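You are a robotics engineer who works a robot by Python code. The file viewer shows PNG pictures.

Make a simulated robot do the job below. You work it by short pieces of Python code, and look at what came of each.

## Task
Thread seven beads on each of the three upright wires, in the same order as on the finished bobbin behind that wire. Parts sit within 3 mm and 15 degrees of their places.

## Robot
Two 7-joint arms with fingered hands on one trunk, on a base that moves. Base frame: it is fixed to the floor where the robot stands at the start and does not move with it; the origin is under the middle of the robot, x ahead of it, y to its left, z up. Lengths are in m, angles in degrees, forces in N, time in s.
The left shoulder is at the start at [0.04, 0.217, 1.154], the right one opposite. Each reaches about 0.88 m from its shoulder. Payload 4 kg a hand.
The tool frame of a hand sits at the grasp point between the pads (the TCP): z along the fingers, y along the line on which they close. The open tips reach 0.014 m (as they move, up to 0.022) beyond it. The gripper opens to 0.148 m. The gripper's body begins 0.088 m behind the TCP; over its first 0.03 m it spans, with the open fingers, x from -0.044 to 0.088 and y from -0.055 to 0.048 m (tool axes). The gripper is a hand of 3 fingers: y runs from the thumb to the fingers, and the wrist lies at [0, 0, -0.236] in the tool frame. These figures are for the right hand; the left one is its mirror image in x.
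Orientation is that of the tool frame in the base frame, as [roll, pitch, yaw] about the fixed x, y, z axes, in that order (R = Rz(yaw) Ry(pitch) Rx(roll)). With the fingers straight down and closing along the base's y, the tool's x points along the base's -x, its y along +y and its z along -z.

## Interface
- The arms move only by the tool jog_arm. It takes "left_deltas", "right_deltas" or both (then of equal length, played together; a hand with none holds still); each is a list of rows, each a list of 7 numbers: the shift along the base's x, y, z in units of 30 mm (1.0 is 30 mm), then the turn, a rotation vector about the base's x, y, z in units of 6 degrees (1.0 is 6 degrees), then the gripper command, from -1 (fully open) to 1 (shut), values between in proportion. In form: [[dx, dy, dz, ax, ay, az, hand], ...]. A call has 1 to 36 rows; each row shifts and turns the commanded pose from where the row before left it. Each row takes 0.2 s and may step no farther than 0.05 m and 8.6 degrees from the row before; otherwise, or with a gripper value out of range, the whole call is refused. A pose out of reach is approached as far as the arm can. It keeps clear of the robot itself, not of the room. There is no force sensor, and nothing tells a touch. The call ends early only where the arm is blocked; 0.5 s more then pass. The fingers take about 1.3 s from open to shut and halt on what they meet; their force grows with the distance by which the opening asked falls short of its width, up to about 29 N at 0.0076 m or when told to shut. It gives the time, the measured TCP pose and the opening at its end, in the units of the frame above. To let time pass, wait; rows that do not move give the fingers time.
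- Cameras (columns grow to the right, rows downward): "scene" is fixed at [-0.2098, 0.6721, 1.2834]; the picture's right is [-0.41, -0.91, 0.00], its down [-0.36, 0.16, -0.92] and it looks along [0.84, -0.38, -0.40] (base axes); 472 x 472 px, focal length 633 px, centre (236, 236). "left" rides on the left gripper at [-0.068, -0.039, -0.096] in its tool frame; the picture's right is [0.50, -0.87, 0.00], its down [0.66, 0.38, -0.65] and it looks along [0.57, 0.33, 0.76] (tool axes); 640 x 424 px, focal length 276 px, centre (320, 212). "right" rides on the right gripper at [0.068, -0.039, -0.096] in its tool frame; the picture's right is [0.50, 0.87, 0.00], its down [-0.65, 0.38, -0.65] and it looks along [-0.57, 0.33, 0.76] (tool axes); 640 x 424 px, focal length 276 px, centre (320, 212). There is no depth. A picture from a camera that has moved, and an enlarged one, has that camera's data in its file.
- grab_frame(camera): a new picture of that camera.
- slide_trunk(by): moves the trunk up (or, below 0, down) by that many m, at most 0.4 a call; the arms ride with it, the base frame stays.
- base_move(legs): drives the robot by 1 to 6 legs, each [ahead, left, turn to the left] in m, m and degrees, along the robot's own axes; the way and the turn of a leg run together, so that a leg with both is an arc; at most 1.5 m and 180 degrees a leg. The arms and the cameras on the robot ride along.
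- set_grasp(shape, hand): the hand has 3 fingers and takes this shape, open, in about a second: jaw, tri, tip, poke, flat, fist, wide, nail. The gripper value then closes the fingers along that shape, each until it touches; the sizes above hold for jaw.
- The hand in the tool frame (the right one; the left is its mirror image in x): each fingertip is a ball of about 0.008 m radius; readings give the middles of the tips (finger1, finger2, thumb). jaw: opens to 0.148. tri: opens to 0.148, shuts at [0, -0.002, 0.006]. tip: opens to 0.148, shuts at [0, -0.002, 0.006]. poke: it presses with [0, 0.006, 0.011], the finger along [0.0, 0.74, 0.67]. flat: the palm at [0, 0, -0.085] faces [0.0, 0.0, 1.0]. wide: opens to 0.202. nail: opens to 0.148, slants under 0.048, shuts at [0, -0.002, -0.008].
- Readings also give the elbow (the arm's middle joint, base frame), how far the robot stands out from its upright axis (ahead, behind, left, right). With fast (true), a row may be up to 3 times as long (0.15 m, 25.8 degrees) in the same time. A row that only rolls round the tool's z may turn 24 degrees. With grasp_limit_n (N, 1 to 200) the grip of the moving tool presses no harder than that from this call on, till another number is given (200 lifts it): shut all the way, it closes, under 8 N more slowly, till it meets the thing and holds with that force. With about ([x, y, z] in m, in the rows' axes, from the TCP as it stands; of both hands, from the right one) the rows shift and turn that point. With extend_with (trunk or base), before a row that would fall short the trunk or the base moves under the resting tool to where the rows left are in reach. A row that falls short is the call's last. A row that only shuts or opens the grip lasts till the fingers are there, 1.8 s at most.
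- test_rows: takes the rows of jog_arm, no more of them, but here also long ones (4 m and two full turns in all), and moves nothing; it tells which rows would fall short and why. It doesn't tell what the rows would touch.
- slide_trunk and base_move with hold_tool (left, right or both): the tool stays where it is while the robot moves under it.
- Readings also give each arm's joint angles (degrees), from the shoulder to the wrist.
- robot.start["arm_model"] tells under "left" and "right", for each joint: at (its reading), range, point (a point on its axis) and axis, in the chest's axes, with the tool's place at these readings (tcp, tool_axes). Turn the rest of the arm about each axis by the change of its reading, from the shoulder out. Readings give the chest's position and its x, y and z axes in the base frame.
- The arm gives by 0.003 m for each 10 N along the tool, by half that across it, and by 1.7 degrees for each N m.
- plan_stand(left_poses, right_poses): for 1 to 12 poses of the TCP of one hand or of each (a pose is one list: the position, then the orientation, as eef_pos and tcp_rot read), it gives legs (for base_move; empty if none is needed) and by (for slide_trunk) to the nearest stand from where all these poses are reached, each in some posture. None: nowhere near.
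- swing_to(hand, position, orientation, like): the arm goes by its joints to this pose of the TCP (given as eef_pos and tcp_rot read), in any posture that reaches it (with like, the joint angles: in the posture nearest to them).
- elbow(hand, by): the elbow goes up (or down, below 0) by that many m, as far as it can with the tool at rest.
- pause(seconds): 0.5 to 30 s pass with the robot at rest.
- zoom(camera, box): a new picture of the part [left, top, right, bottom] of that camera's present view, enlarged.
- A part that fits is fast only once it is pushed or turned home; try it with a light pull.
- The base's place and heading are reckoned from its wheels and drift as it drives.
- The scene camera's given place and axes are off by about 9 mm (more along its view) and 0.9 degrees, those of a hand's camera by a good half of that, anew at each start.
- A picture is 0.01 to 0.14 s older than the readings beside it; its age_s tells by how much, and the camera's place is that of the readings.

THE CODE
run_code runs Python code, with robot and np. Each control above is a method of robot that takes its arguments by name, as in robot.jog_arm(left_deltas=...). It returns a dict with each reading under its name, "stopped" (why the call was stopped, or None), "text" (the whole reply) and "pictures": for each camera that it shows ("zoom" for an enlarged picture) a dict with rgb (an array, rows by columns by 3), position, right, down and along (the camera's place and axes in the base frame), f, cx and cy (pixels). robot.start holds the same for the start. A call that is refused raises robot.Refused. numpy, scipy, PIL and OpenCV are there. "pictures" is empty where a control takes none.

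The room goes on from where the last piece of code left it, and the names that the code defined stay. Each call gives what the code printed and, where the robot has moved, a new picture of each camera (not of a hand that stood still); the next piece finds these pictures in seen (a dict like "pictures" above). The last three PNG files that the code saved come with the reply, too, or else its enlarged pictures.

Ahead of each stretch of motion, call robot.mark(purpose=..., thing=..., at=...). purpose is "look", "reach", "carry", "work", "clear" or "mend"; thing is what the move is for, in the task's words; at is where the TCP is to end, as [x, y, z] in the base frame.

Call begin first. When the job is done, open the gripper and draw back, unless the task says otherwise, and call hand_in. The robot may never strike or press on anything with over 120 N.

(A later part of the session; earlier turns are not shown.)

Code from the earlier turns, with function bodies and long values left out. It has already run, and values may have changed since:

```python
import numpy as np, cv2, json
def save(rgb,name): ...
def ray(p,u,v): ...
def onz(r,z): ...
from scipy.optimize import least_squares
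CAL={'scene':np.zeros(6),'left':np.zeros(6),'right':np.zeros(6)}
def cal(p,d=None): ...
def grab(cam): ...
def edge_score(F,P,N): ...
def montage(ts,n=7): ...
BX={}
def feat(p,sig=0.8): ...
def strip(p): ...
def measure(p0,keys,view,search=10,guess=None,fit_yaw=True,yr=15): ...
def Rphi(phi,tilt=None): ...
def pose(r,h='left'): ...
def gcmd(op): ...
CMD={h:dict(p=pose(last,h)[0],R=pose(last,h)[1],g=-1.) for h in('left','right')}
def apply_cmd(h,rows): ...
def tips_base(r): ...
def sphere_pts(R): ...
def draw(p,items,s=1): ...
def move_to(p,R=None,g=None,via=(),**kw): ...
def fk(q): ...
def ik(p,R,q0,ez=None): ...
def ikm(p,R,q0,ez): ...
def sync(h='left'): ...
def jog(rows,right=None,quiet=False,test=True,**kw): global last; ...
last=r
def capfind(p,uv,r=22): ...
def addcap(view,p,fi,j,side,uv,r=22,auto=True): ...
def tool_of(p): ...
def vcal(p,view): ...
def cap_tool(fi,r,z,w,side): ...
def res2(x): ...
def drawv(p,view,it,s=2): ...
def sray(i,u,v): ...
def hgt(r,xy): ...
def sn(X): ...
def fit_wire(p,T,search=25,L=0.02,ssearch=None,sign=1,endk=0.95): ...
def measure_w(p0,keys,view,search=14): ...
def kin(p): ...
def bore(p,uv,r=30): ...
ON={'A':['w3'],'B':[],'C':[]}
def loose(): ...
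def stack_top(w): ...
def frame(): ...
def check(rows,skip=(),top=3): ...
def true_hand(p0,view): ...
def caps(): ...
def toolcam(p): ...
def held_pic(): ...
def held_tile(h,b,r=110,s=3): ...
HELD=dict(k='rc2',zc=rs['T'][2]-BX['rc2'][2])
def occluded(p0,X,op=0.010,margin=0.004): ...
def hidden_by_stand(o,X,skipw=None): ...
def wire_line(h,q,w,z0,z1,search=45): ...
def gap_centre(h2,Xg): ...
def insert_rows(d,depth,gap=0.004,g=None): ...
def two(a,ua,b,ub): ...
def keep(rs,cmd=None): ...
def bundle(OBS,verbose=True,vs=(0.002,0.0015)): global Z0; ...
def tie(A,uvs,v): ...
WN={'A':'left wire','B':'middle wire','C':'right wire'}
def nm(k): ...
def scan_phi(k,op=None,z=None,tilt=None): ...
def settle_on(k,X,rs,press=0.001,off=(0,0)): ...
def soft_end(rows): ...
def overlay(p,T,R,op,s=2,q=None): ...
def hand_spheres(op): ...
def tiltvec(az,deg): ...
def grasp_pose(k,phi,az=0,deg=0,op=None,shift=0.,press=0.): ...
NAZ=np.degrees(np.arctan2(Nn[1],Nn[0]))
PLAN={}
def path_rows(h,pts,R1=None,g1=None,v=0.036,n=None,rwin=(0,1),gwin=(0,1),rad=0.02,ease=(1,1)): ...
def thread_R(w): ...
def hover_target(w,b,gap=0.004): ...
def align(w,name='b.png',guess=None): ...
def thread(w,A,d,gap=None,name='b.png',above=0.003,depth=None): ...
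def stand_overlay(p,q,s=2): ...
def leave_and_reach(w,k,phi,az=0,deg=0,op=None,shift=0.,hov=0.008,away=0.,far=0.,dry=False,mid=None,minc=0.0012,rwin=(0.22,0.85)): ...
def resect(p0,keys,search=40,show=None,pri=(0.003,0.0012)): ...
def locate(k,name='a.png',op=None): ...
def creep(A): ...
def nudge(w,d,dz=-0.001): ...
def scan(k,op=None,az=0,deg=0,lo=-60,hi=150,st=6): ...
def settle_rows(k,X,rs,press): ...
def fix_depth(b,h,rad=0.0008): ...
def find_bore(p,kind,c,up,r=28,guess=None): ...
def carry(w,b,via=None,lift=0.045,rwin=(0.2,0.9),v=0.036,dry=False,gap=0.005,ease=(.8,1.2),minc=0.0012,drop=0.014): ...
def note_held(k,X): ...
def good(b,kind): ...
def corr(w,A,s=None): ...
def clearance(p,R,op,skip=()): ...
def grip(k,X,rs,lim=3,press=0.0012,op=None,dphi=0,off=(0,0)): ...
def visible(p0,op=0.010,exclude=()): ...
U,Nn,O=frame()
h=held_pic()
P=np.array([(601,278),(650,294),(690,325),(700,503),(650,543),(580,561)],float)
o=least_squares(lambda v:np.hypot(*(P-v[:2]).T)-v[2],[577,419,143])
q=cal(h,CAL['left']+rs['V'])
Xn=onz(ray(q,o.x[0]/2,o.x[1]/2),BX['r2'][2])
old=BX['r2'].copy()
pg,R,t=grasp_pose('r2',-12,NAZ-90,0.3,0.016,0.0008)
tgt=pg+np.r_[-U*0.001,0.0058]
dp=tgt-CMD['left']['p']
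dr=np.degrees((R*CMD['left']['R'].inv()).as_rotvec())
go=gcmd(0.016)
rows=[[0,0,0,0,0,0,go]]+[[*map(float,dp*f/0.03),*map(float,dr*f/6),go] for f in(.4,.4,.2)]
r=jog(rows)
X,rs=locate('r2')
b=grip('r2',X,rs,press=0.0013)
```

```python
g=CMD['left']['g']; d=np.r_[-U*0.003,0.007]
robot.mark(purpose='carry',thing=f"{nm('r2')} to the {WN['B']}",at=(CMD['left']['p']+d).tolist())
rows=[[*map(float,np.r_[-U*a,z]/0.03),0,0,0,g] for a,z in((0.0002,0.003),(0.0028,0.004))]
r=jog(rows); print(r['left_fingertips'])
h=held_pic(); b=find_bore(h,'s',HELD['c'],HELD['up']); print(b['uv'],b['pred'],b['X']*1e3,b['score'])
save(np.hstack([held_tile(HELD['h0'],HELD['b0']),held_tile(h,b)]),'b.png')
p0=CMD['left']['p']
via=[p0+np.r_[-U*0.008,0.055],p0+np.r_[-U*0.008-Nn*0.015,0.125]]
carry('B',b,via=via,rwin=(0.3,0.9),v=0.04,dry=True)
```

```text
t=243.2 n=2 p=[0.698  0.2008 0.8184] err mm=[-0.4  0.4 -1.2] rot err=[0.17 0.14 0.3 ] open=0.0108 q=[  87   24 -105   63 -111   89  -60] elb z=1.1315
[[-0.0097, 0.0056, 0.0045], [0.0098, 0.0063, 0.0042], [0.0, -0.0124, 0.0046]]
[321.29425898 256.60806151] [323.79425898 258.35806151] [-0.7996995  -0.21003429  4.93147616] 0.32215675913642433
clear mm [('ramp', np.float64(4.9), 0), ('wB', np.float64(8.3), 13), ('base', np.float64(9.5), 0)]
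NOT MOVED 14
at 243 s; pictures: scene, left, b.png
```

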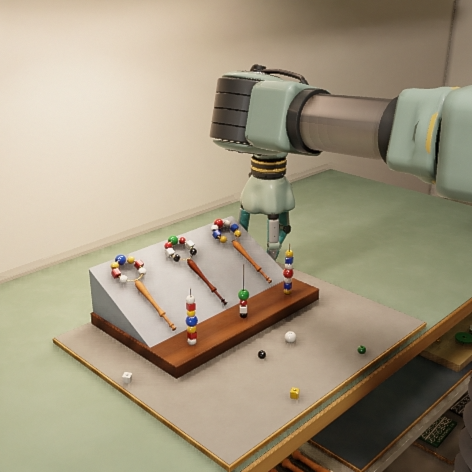

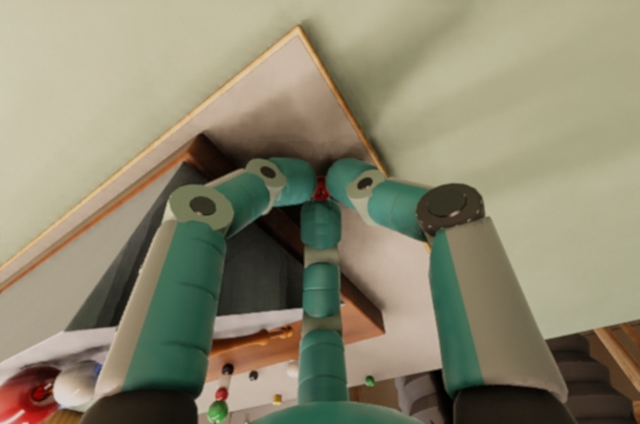

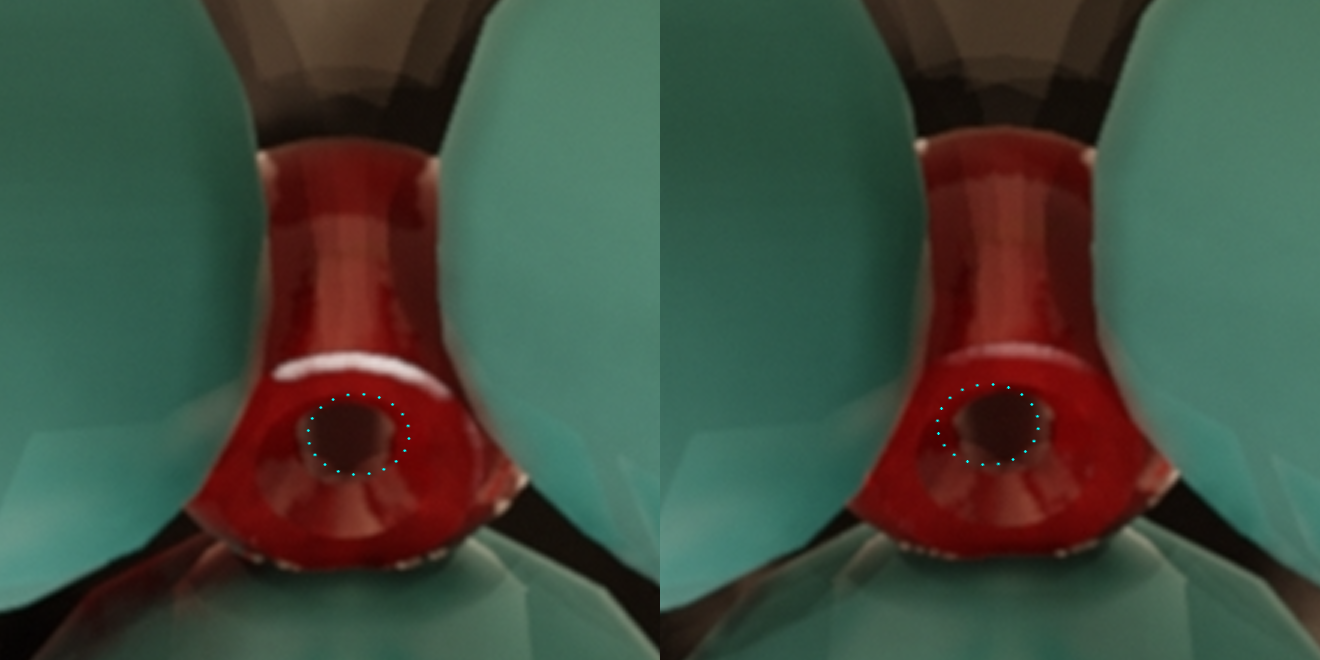

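```python
b['X']=np.array([-0.0006,-0.00055,0.0047]); b['uv']=np.array([326.3,257.7]); HELD['b0']=b
r=carry('B',b,via=via,rwin=(0.3,0.9),v=0.04)
if r: A=align('B')
```

```text
clear mm [('ramp', np.float64(4.9), 0), ('wB', np.float64(8.4), 13), ('base', np.float64(9.5), 0)]
t=246.6 n=14 p=[0.5204 0.3259 0.9249] err mm=[-0.3  0.7  0.8] rot err=[0.37 0.27 0.1 ] open=0.0106 q=[ 101   61 -104  113 -118  102   -6] elb z=1.1882
[[-0.0097, 0.0056, 0.0045], [0.0098, 0.0063, 0.0042], [-0.0002, -0.0108, 0.0054]]
resect true-cmd [-0.18  0.13  0.42] rot [-0.04 -0.02  0.03] res {'wA': 0.1, 'g': 0.5}  
bore uv [322.5 255.9] (at grasp [326.3 257.7]) score 0.55; wire line off 0.47 (0.67); hand-cam lat -0.26 rad -0.24; along scene-right: hand 0.07 slit -0.25 (width 18.9px, wire 0.23); bottom over tip 4.1
at 247 s; pictures: scene, left, b.png
```

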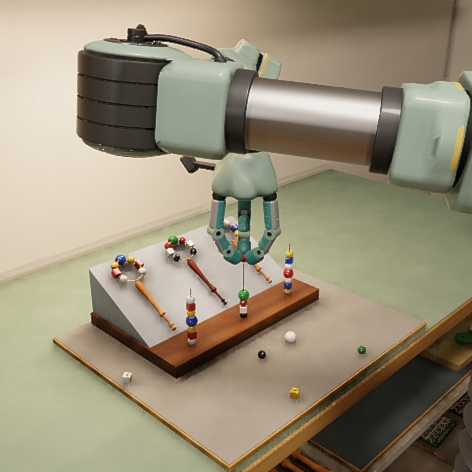

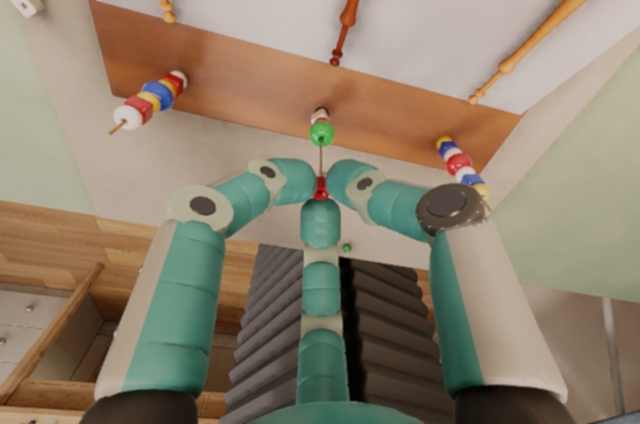

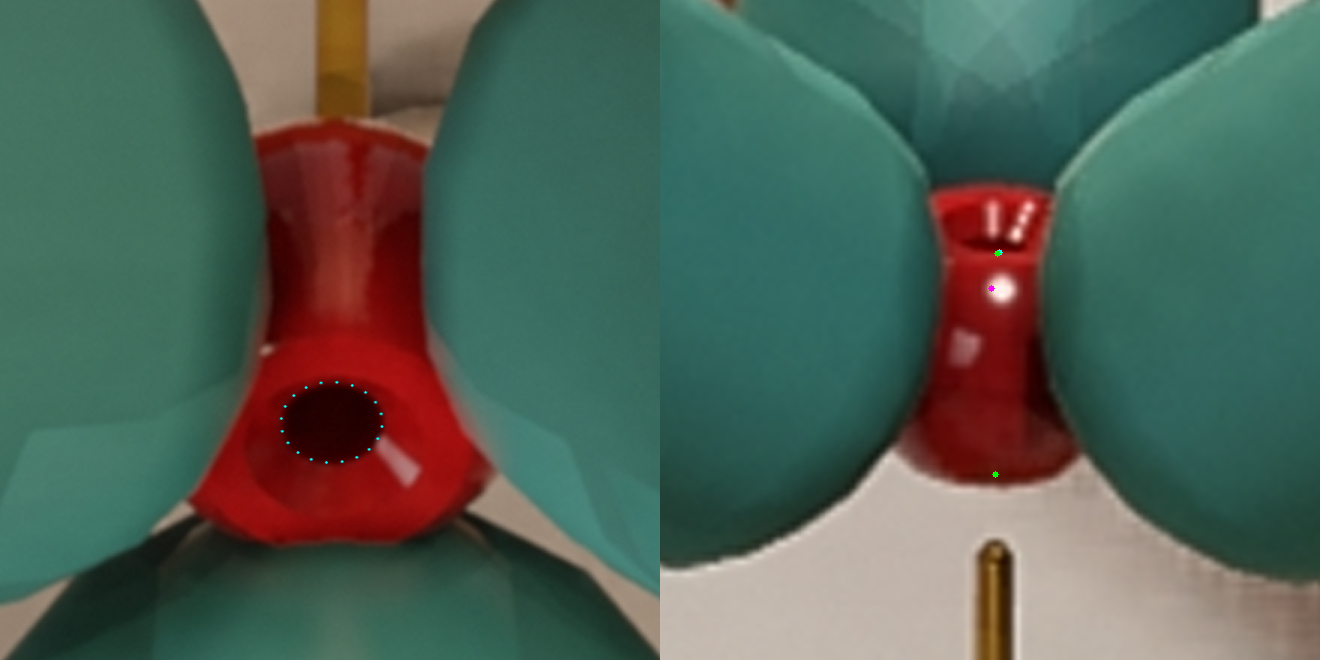

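```python
A['zb']+=0.0005
thread('B',A,corr('B',A),above=0.0035)
scan('wc1',0.023,lo=20,hi=100,st=6)
```

```text
clear mm [('bobbins', np.float64(41.3), 7), ('base', np.float64(45.4), 7), ('wA', np.float64(47.9), 7)]
shift [ 0.17 -0.36] depth 43.3
t=249.0 n=8 p=[0.5211 0.3263 0.8822] err mm=[0.2 1.4 1.4] rot err=[ 0.07 -0.14  0.2 ] open=0.0115 q=[  95   61 -104  112 -121   96   -2] elb z=1.168
[[-0.0097, 0.0056, 0.0045], [0.0095, 0.0056, 0.0048], [-0.0006, -0.0115, 0.0048]]
wc1 20:base 10 | 26:base 11 | 32:base 13 | 38:ramp 15 | 44:ramp 17 | 50:ramp 19 | 56:base 16 | 62:base 13 | 68:base 11 | 74:base 8 | 80:base 6 | 86:base 5 | 92:base 3 | 98:base 2
at 249 s; pictures: scene, left, b.png
```

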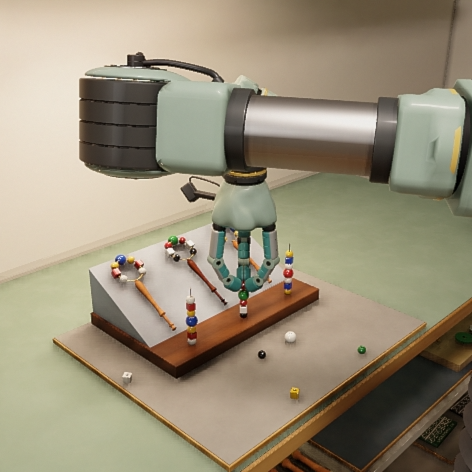

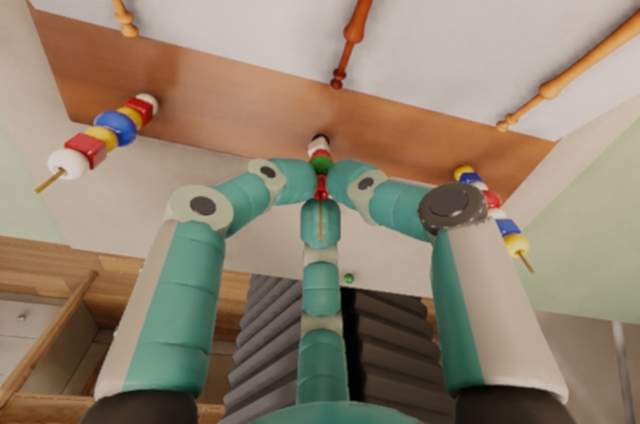

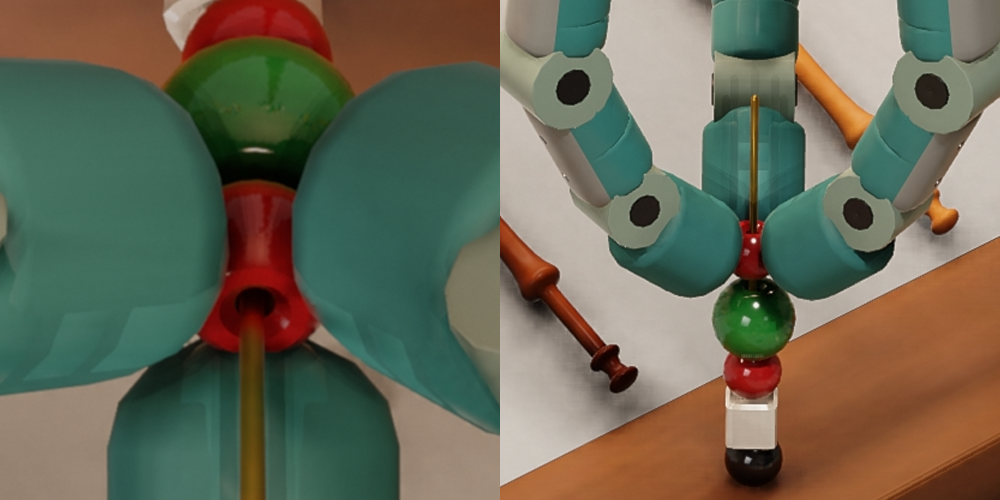

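```python
r=leave_and_reach('B','wc1',58,op=0.023,hov=0.010,minc=0.0)
if r: X,rs=locate('wc1')
```

```text
clear mm [('wB', np.float64(2.8), 0), ('wA', np.float64(18.4), 6), ('base', np.float64(18.6), 13)]
t=254.0 n=14 p=[0.4663 0.515  0.8237] err mm=[ 0.6  0.2 -0.5] rot err=[ 0.11  0.2  -0.2 ] open=0.0226 q=[  90   81 -107  100 -119   86   -8] elb z=1.1485
resect true-cmd [1.32 1.1  1.9 ] rot [ 0.05 -0.02  0.01] res {'g': 1.3, 'k2': 1.4, 'wc1': 0.2}  
wc1 bead - hand [ -1.33  -1.12 -20.1 ] bead - model [-0.01 -0.02  0.  ] yaw -32
at 254 s; pictures: scene, left, a.png
```

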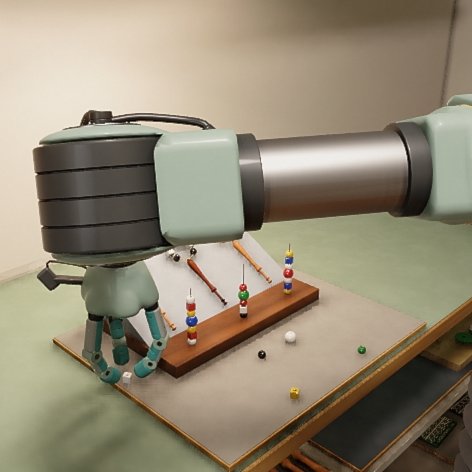

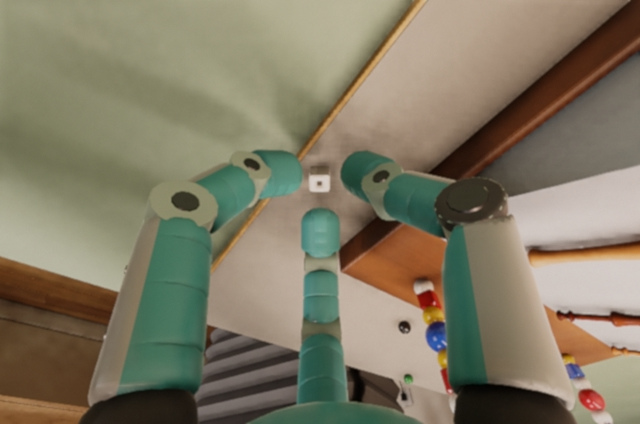

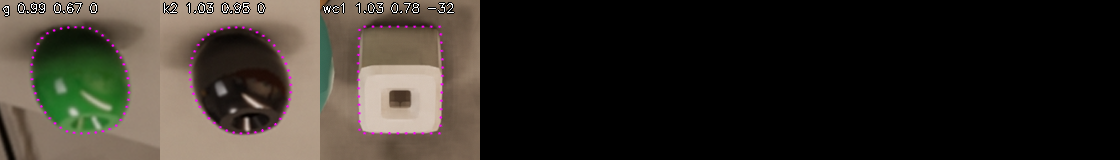

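```python
rs['T']=rs['T']+np.array([-0.00046,-0.00073,-0.0011])
b=grip('wc1',X,rs,press=0.0004)
print(HELD['c'])
```

```text
settle [ -0.6  -0.3 -11.2]
t=255.8 n=5 p=[0.4654 0.5152 0.8135] err mm=[0.3 0.7 0.5] rot err=[ 0.1  0.1 -0.2] open=0.0114 q=[  88   81 -108  100 -118   84   -7] elb z=1.1474
[[-0.0125, 0.0057, 0.0048], [0.0106, 0.0056, 0.0049], [-0.0003, -0.0132, 0.0058]]
centre in tool [-0.28 -0.6   8.2 ] bore [0.12 0.07 4.3 ] [324.  270.7] expected [328.8 263.9] 0.47
[-0.00027945 -0.00059568  0.00819924]
at 256 s; pictures: scene, left, b.png
```

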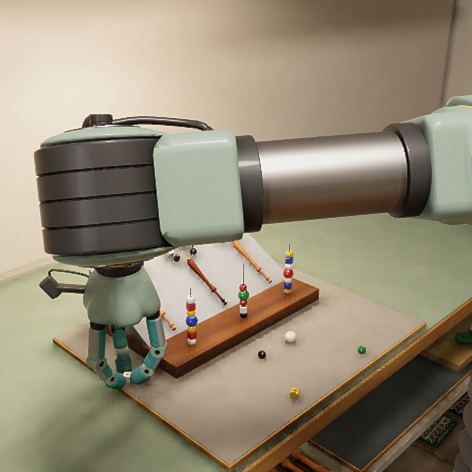

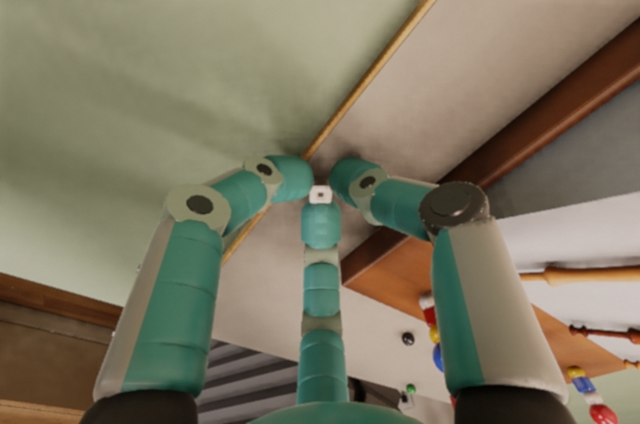

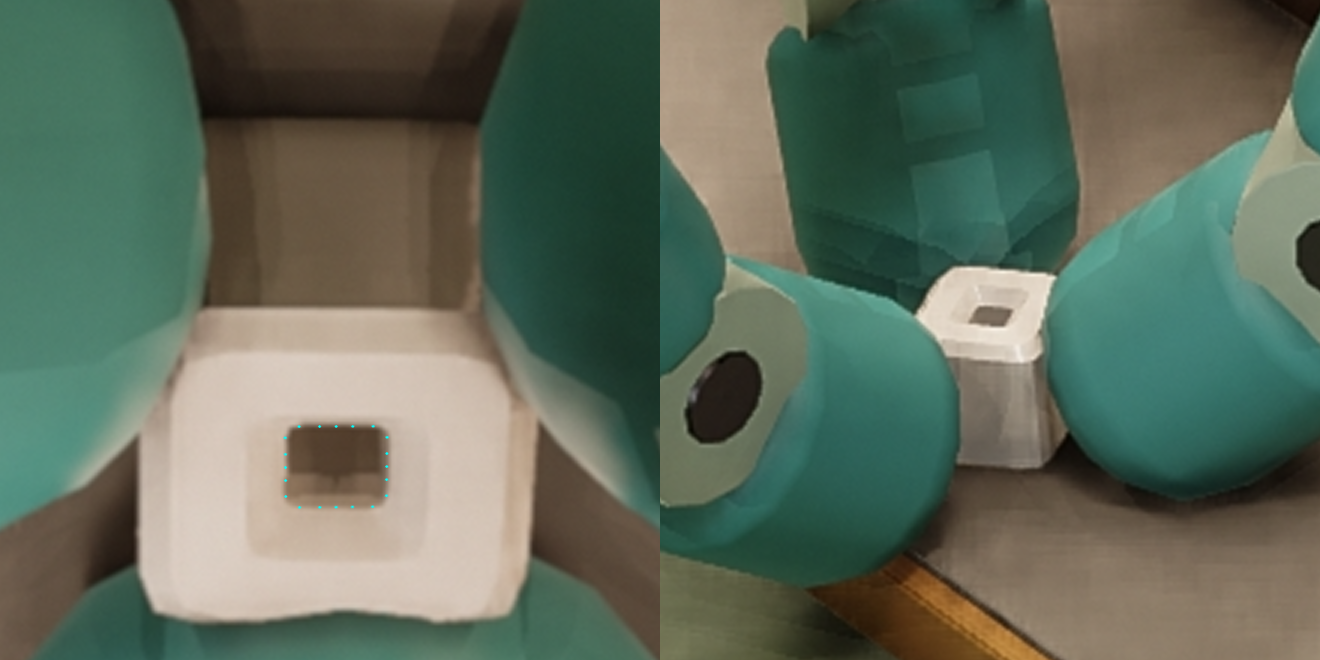

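```python
p0=CMD['left']['p']; tg=hover_target('B',b,0.005)
via=[p0+np.r_[0,0,0.06], np.r_[p0[:2]*0.78+tg[:2]*0.22,tg[2]+0.016]]
r=carry('B',b,via=via,rwin=(0.25,0.9),v=0.038,minc=0.006)
if r: A=align('B')
```

```text
clear mm [('wB', np.float64(8.2), 12), ('wA', np.float64(18.5), 6), ('base', np.float64(19.0), 0)]
t=259.6 n=13 p=[0.5213 0.3274 0.9248] err mm=[-0.2  1.8  0.7] rot err=[-0.13 -0.05  0.  ] open=0.0097 q=[ 101   61 -103  113 -118  102   -6] elb z=1.1869
[[-0.0121, 0.0064, 0.0057], [0.0113, 0.0071, 0.0062], [-0.0003, -0.0132, 0.0058]]
resect true-cmd [-0.23  0.72  0.83] rot [ 0.04  0.01 -0.03] res {'wA': 0.1, 'g': 0.5}  
bore uv [320.8 269.7] (at grasp [324.  270.7]) score 0.52; wire line off 0.34 (0.66); hand-cam lat -0.57 rad 0.17; along scene-right: hand -0.43 slit -1.66 (width 28.3px, wire 0.23); bottom over tip 4.8
at 260 s; pictures: scene, left, b.png
```

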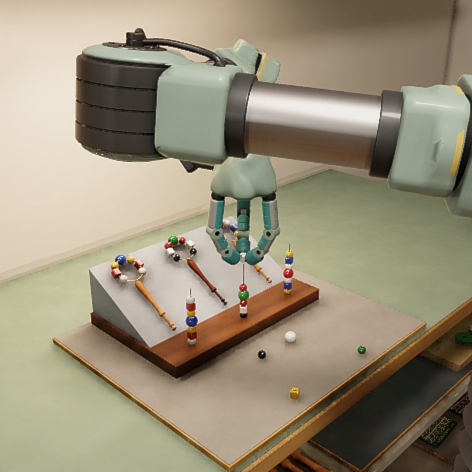

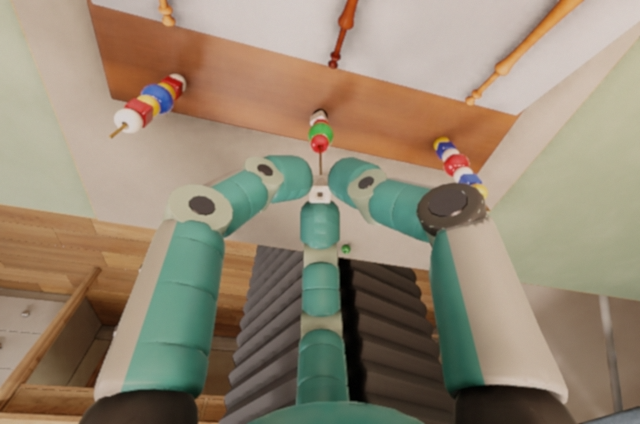

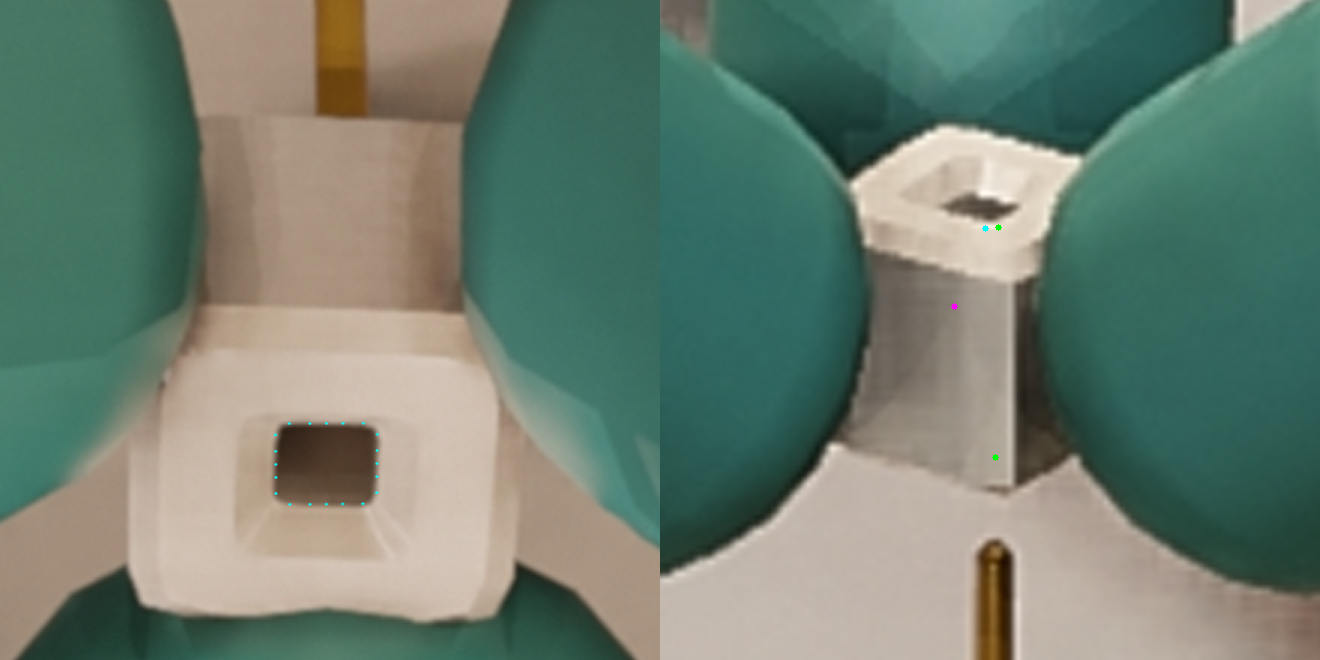

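```python
s=A['s_px'](971,192); print(s, corr('B',A,s))
A['zb']+=0.0007
thread('B',A,corr('B',A,s),above=0.0035)
scan('k2',0.02,lo=-30,hi=120,st=5)
```

```text
-0.0010475382115195612 [0.00033515 0.00094949]
clear mm [('bobbins', np.float64(48.0), 7), ('wA', np.float64(52.2), 7), ('base', np.float64(54.1), 7)]
shift [-0.34 -0.95] depth 34.7
t=261.7 n=8 p=[0.5215 0.325  0.8882] err mm=[ 0.3  0.3 -1.3] rot err=[-0.09  0.04 -0.  ] open=0.0096 q=[  97   61 -105  113 -120   96   -2] elb z=1.1724
[[-0.0121, 0.0064, 0.0057], [0.0108, 0.006, 0.0065], [0.0004, -0.0126, 0.006]]
k2 -30:base 1 | -25:base 1 | -20:base 2 | -15:wB 2 | -10:wB -1 | -5:wB -2 | 0:wB -0 | 5:wB 3 | 10:wB 8 | 15:wB 13 | 20:base 16 | 25:base 18 | 30:base 16 | 35:base 14 | 40:base 12 | 45:base 11 | 50:wA 6 | 55:wA 0 | 60:wA -3 | 65:wA -4 | 70:wA -2 | 75:wA 2 | 80:base 6 | 85:base 6 | 90:base 6 | 95:base 6 | 100:base 7 | 105:base 8 | 110:base 9 | 115:base 10
at 262 s; pictures: scene, left, b.png
```

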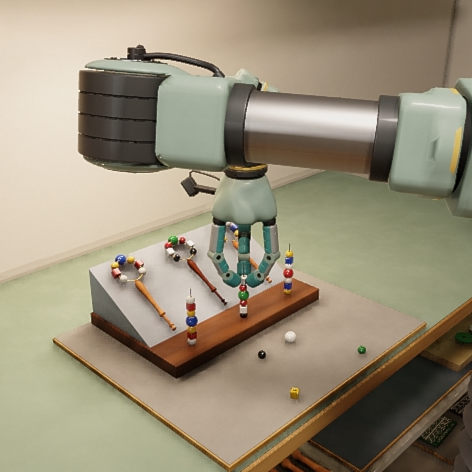

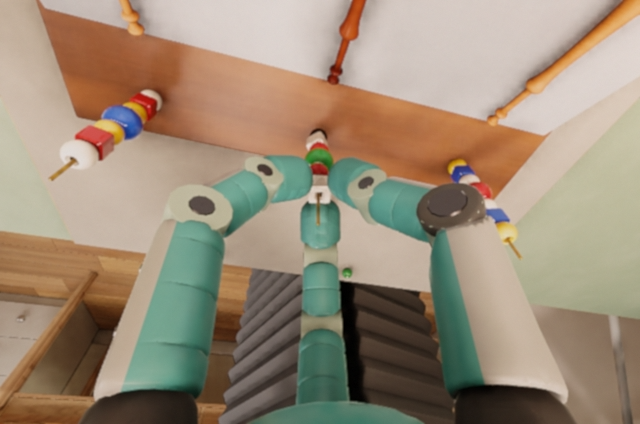

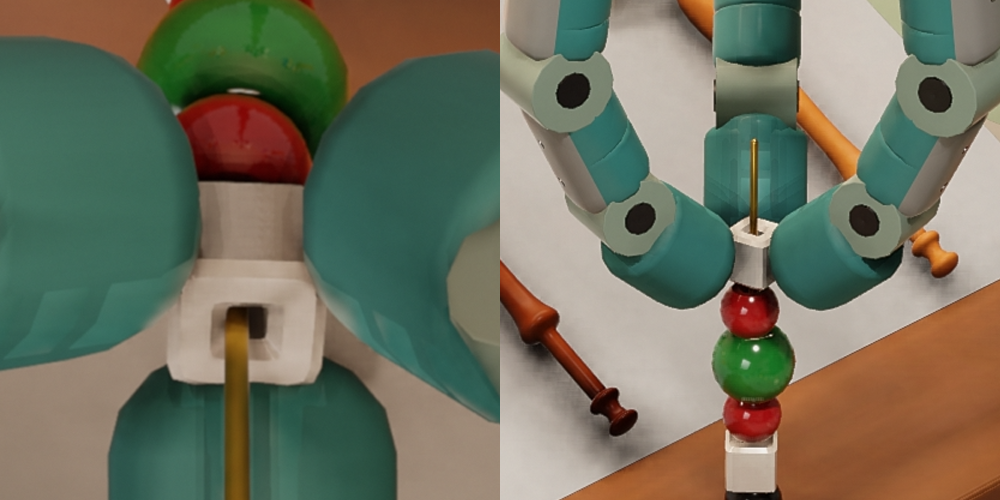

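```python
r=leave_and_reach('B','k2',30,op=0.020,hov=0.010,minc=0.001)
if r: X,rs=locate('k2')
```

```text
clear mm [('wB', np.float64(2.4), 0), ('base', np.float64(19.2), 8), ('W', np.float64(27.5), 8)]
t=265.0 n=9 p=[0.4443 0.3332 0.8252] err mm=[ 0.3 -0.2  1. ] rot err=[-0.04  0.14 -0.  ] open=0.02 q=[  88   69 -108  126 -129   89    3] elb z=1.1409
resect true-cmd [-0.69  0.47  0.21] rot [ 0.01 -0.02  0.03] res {'yc': 0.6, 'k2': 0.4}  
k2 bead - hand [  0.69  -0.44 -18.61] bead - model [0.01 0.04 0.  ] yaw 0
at 265 s; pictures: scene, left, a.png
```

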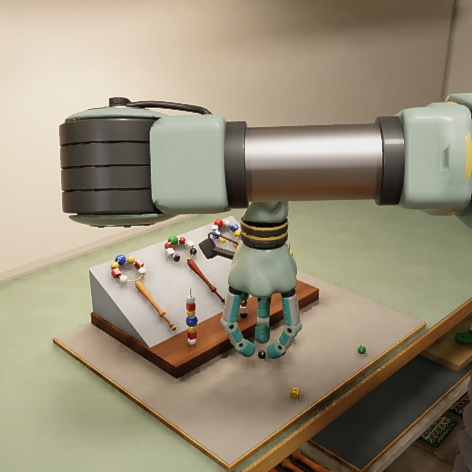

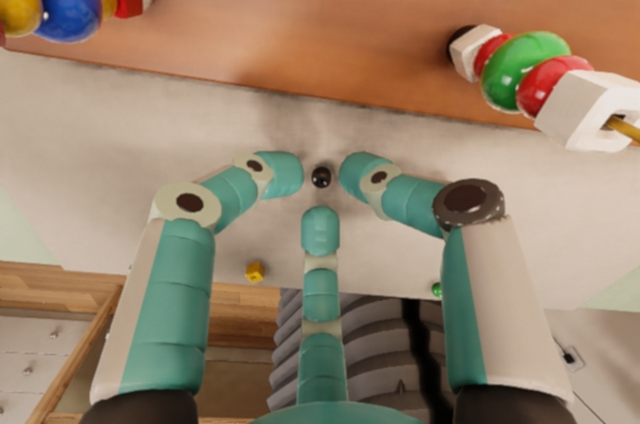

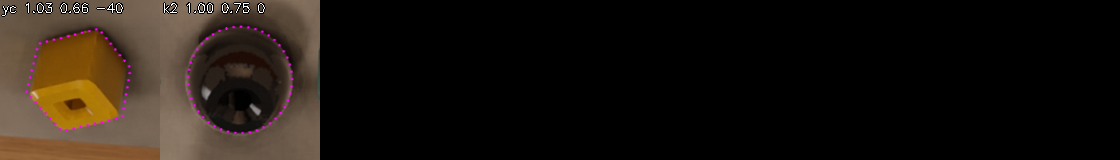

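```python
b=grip('k2',X,rs,press=0.0013)
print(good(b,'s'))
```

```text
settle [  0.5  -0.3 -11.5]
t=266.8 n=5 p=[0.4464 0.3332 0.8133] err mm=[1.9 0.1 0.6] rot err=[ 0.09 -0.05 -0.1 ] open=0.0108 q=[  90   68 -111  125 -128   86    4] elb z=1.1424
[[-0.0102, 0.0062, 0.0048], [0.0104, 0.0057, 0.0046], [0.0, -0.0113, 0.0051]]
centre in tool [-0.14 -1.39  8.38] bore [-0.14 -1.39  4.68] [338.2 258.3] expected [324.  258.3] 0.4
CHECK THE GRIP
False
at 267 s; pictures: scene, left, b.png
```

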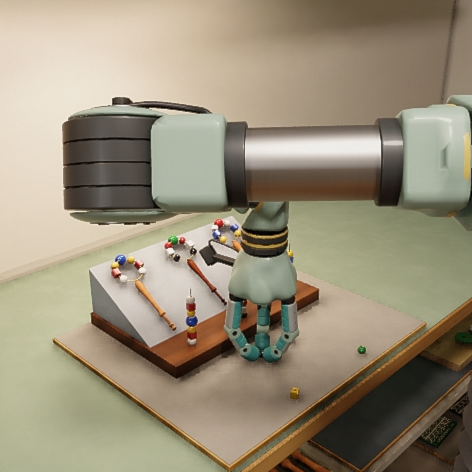

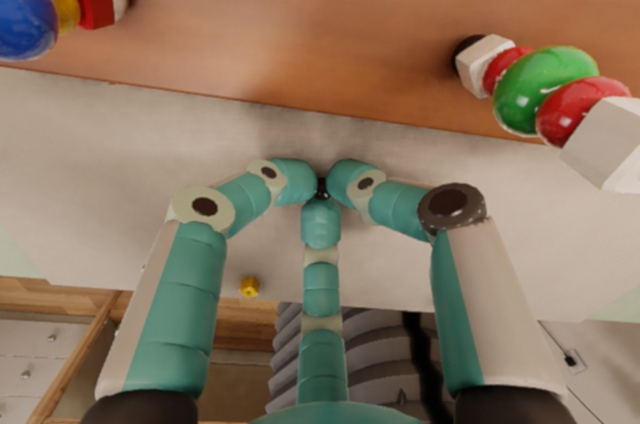

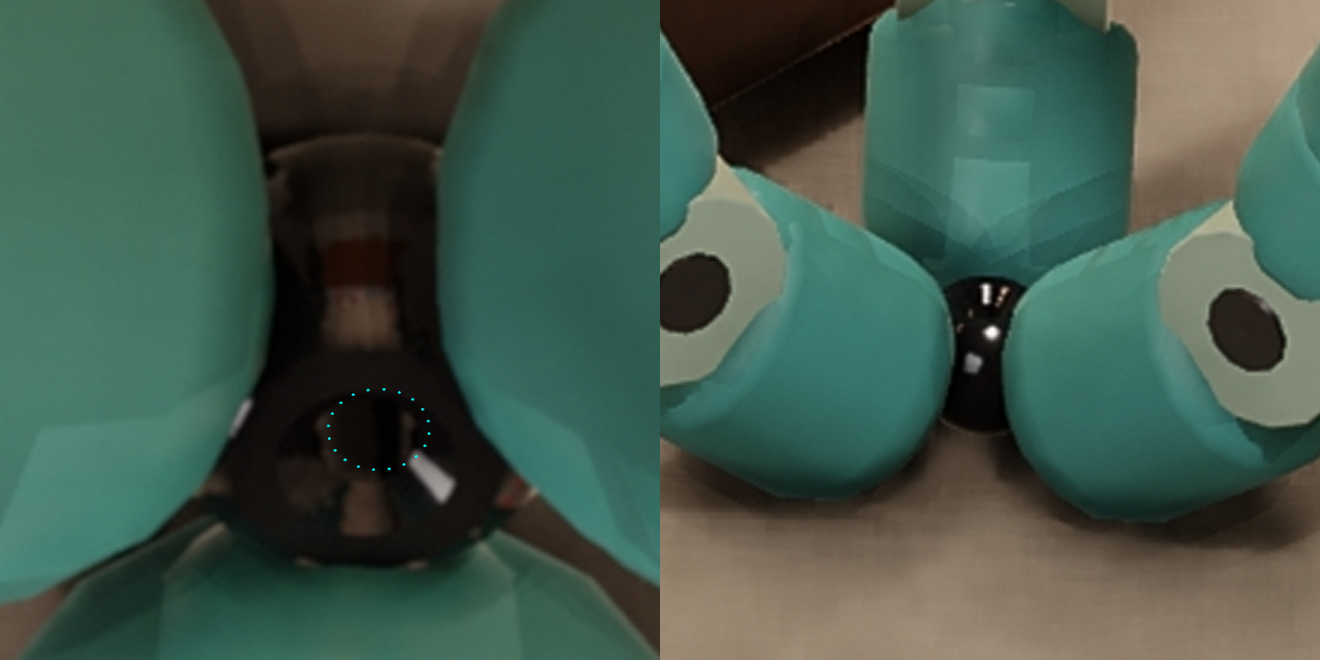

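```python
b['X']=np.array([-0.0003,-0.0009,0.0046]); b['uv']=np.array([333.,259.5]); HELD['b0']=b
p0=CMD['left']['p']; tg=hover_target('B',b,0.005)
r=carry('B',b,minc=0.004)
if r: A=align('B')
```

```text
clear mm [('wB', np.float64(8.6), 9), ('base', np.float64(18.7), 0), ('ramp', np.float64(26.4), 0)]
t=269.4 n=10 p=[0.5191 0.3265 0.9223] err mm=[-1.4  0.9 -1.7] rot err=[-0.01  0.45 -0.3 ] open=0.0103 q=[ 102   61 -105  113 -117  101   -5] elb z=1.1883
[[-0.0102, 0.0062, 0.0048], [0.0104, 0.0057, 0.0046], [0.0, -0.0113, 0.0051]]
resect true-cmd [-1.13  0.49 -1.05] rot [-0.01 -0.01  0.01] res {'wA': 0.0, 'g': 0.1}  
bore uv [334.7 257. ] (at grasp [333.  259.5]) score 0.55; wire line off 0.18 (0.66); hand-cam lat -0.27 rad -0.73; along scene-right: hand 0.51 slit 0.02 (width 13.0px, wire 0.23); bottom over tip 2.7
at 269 s; pictures: scene, left, b.png
```

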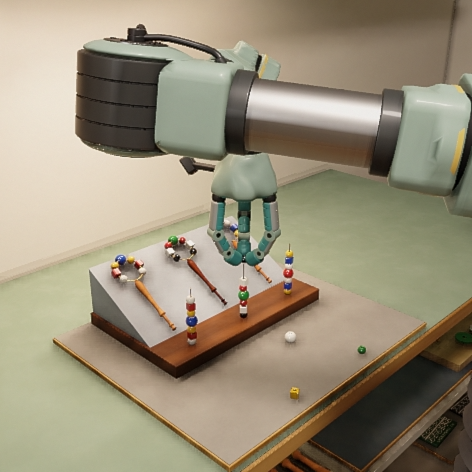

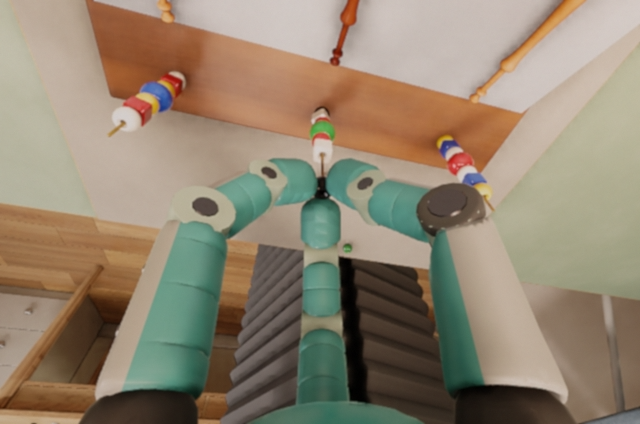

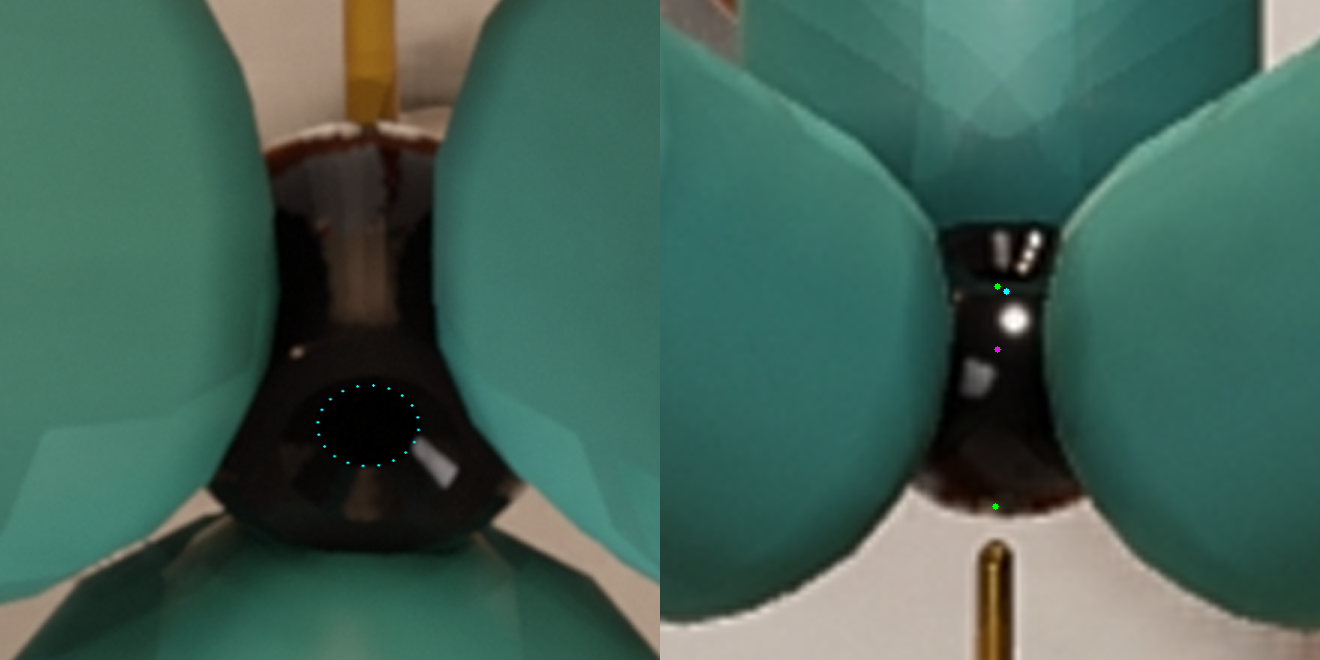

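```python
A['zb']+=0.0005
print(corr('B',A))
thread('B',A,corr('B',A),above=0.0035)
```

```text
[-2.30576658e-04  6.40110264e-05]
clear mm [('wA', np.float64(56.0), 6), ('bobbins', np.float64(57.6), 6), ('base', np.float64(66.4), 6)]
shift [ 0.23 -0.06] depth 22.3
t=271.1 n=7 p=[0.5195 0.3267 0.9016] err mm=[-1.2  1.1 -0.1] rot err=[-0.01  0.45 -0.3 ] open=0.0103 q=[ 100   61 -106  113 -118   98   -4] elb z=1.1763
[[-0.0092, 0.0053, 0.0045], [0.0104, 0.0057, 0.0046], [0.0, -0.0113, 0.0051]]
at 271 s; pictures: scene, left, b.png
```

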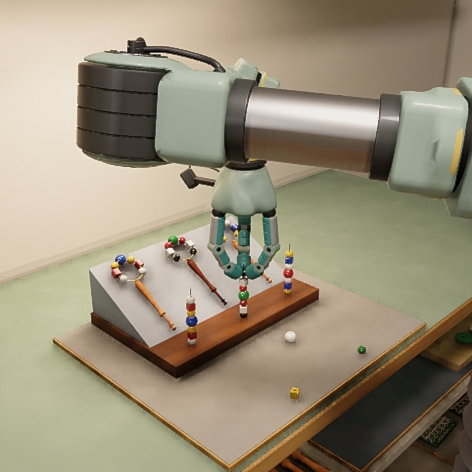

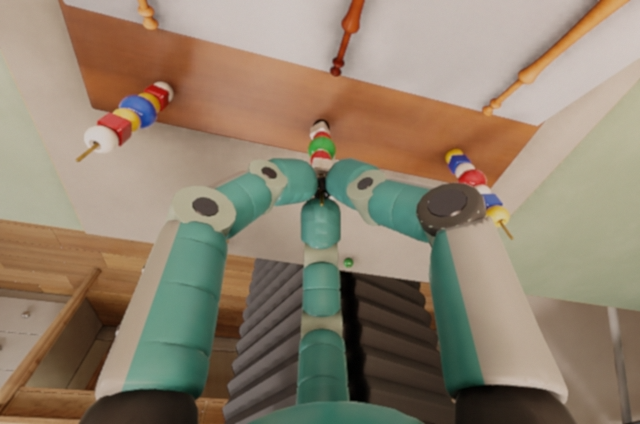

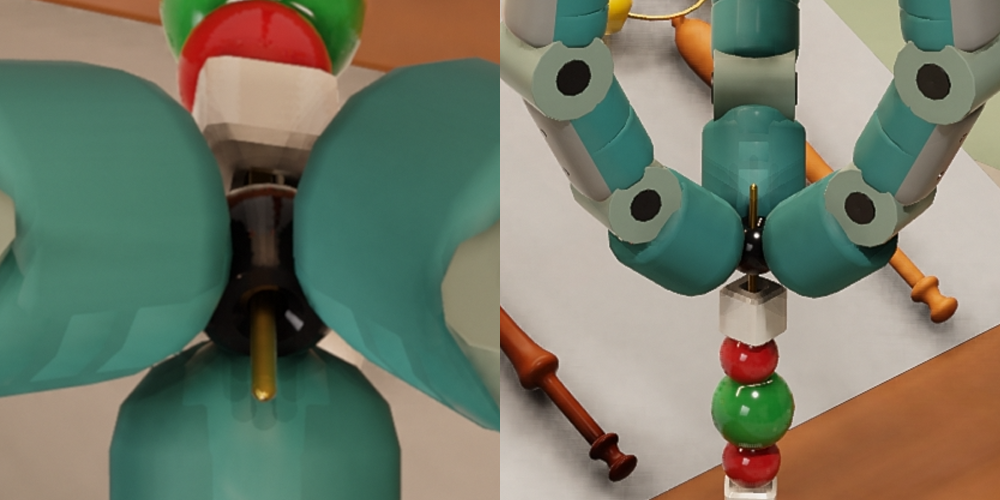

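```python
p0=CMD['left']['p'].copy(); end=np.array([0.44,0.33,1.04])
robot.mark(purpose='clear',thing=f"{nm('k2')} on the {WN['B']}",at=end.tolist())
g0=CMD['left']['g']; CMD['left']['g']=gcmd(0.024); ON['B'].append(HELD.pop('k'))
rows=soft_end(path_rows('left',[np.r_[p0[:2],0.975],end],CMD['left']['R'],-1.0,rad=[0.03],gwin=(0.3,0.31),v=0.04))
print(np.round(rows,2)); c=check(rows); t=robot.test_rows(left_deltas=rows)['text']; print(t[:200]); CMD['left']['g']=g0
if c>0.001 and t.startswith('every row is in reach'):
    jog([[0,0,0,0,0,0,gcmd(0.024)]],quiet=True)
    r=jog(rows)
```

```text
[[ 0.    0.    0.29  0.    0.    0.    0.68]
 [ 0.    0.    0.85  0.    0.    0.    0.68]
 [-0.17  0.01  1.15  0.    0.    0.   -1.  ]
 [-0.74  0.04  0.89  0.    0.    0.   -1.  ]
 [-0.91  0.05  0.73  0.    0.    0.   -1.  ]
 [-0.65  0.04  0.53  0.    0.    0.   -1.  ]
 [-0.16  0.01  0.13  0.    0.    0.   -1.  ]
 [-0.05  0.    0.04  0.    0.    0.   -1.  ]]
clear mm [('wB', np.float64(4.6), 0), ('wA', np.float64(34.1), 2), ('bobbins', np.float64(54.9), 0)]
every row is in reach
left fingertips at the last pose, as now bent (base frame): [[0.438, 0.341, 1.035], [0.43, 0.324, 1.035], [0.451, 0.326, 1.035]]
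t=274.3 n=8 p=[0.442  0.3323 1.0391] err mm=[ 2.   2.3 -0.9] rot err=[-0.05  0.36 -0.1 ] open=0.1468 q=[ 120   68 -101  125 -113  121  -10] elb z=1.2295
at 274 s; pictures: scene, left
```

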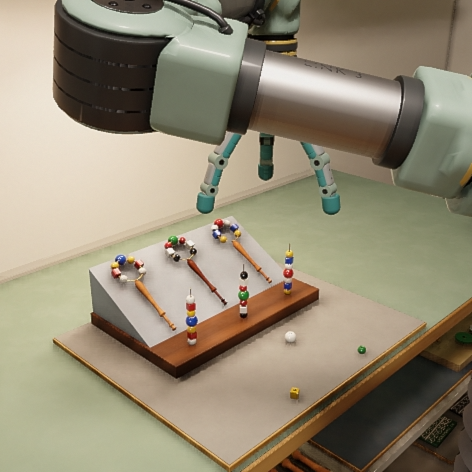

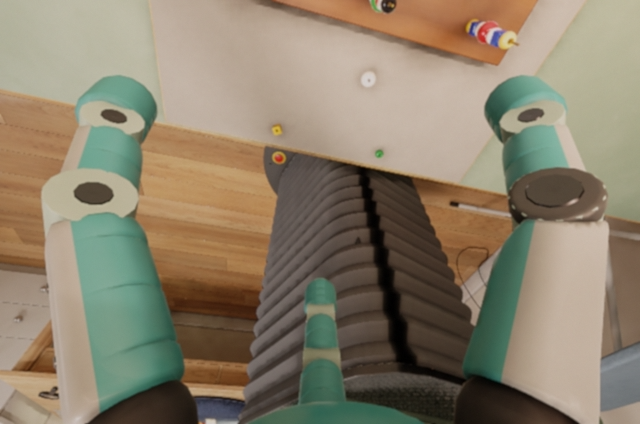

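```python
def zz(cx,cy,r=39):
    return robot.zoom(camera='scene',box=[cx-r,cy-r,cx+r,cy+r])['pictures']['zoom']['rgb']
top=np.hstack([zz(128,270),zz(181,250),zz(227,232)])
bot=np.hstack([zz(192,318),zz(244,291),zz(289,269)])
save(np.vstack([top,bot]),'a.png')
```

```text
at 274 s; pictures: a.png
```

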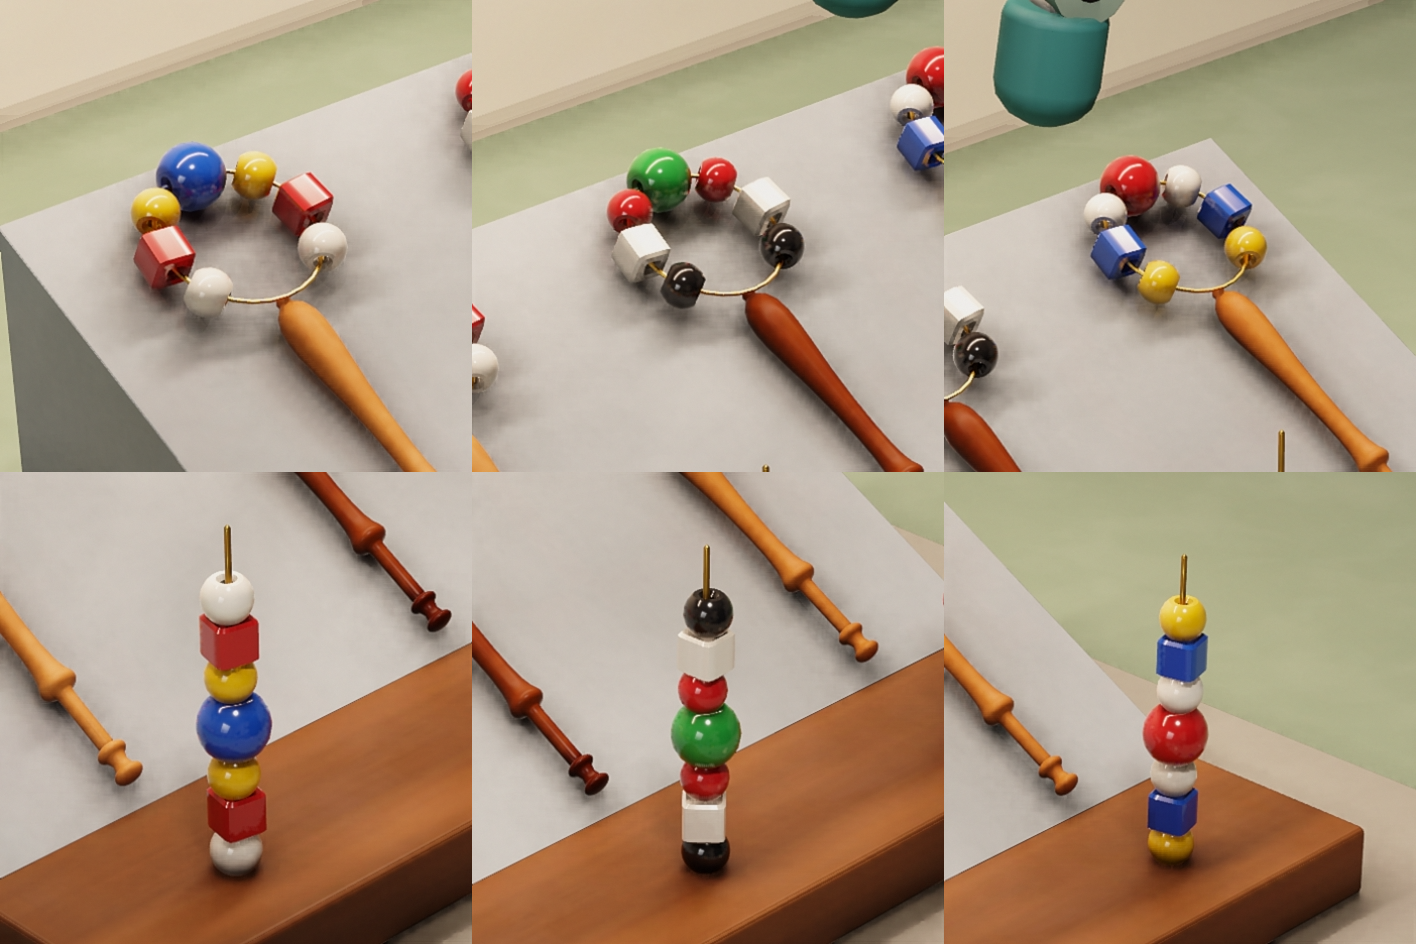

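```python
s0=robot.start['pictures']['scene']['rgb']; s1=grab('scene')['rgb']
c=lambda s:cv2.resize(np.ascontiguousarray(s[190:472,40:440]),None,fx=2,fy=2,interpolation=cv2.INTER_CUBIC)
save(np.hstack([c(s0),c(s1)]),'a.png')
```

```text
at 274 s; pictures: a.png
```

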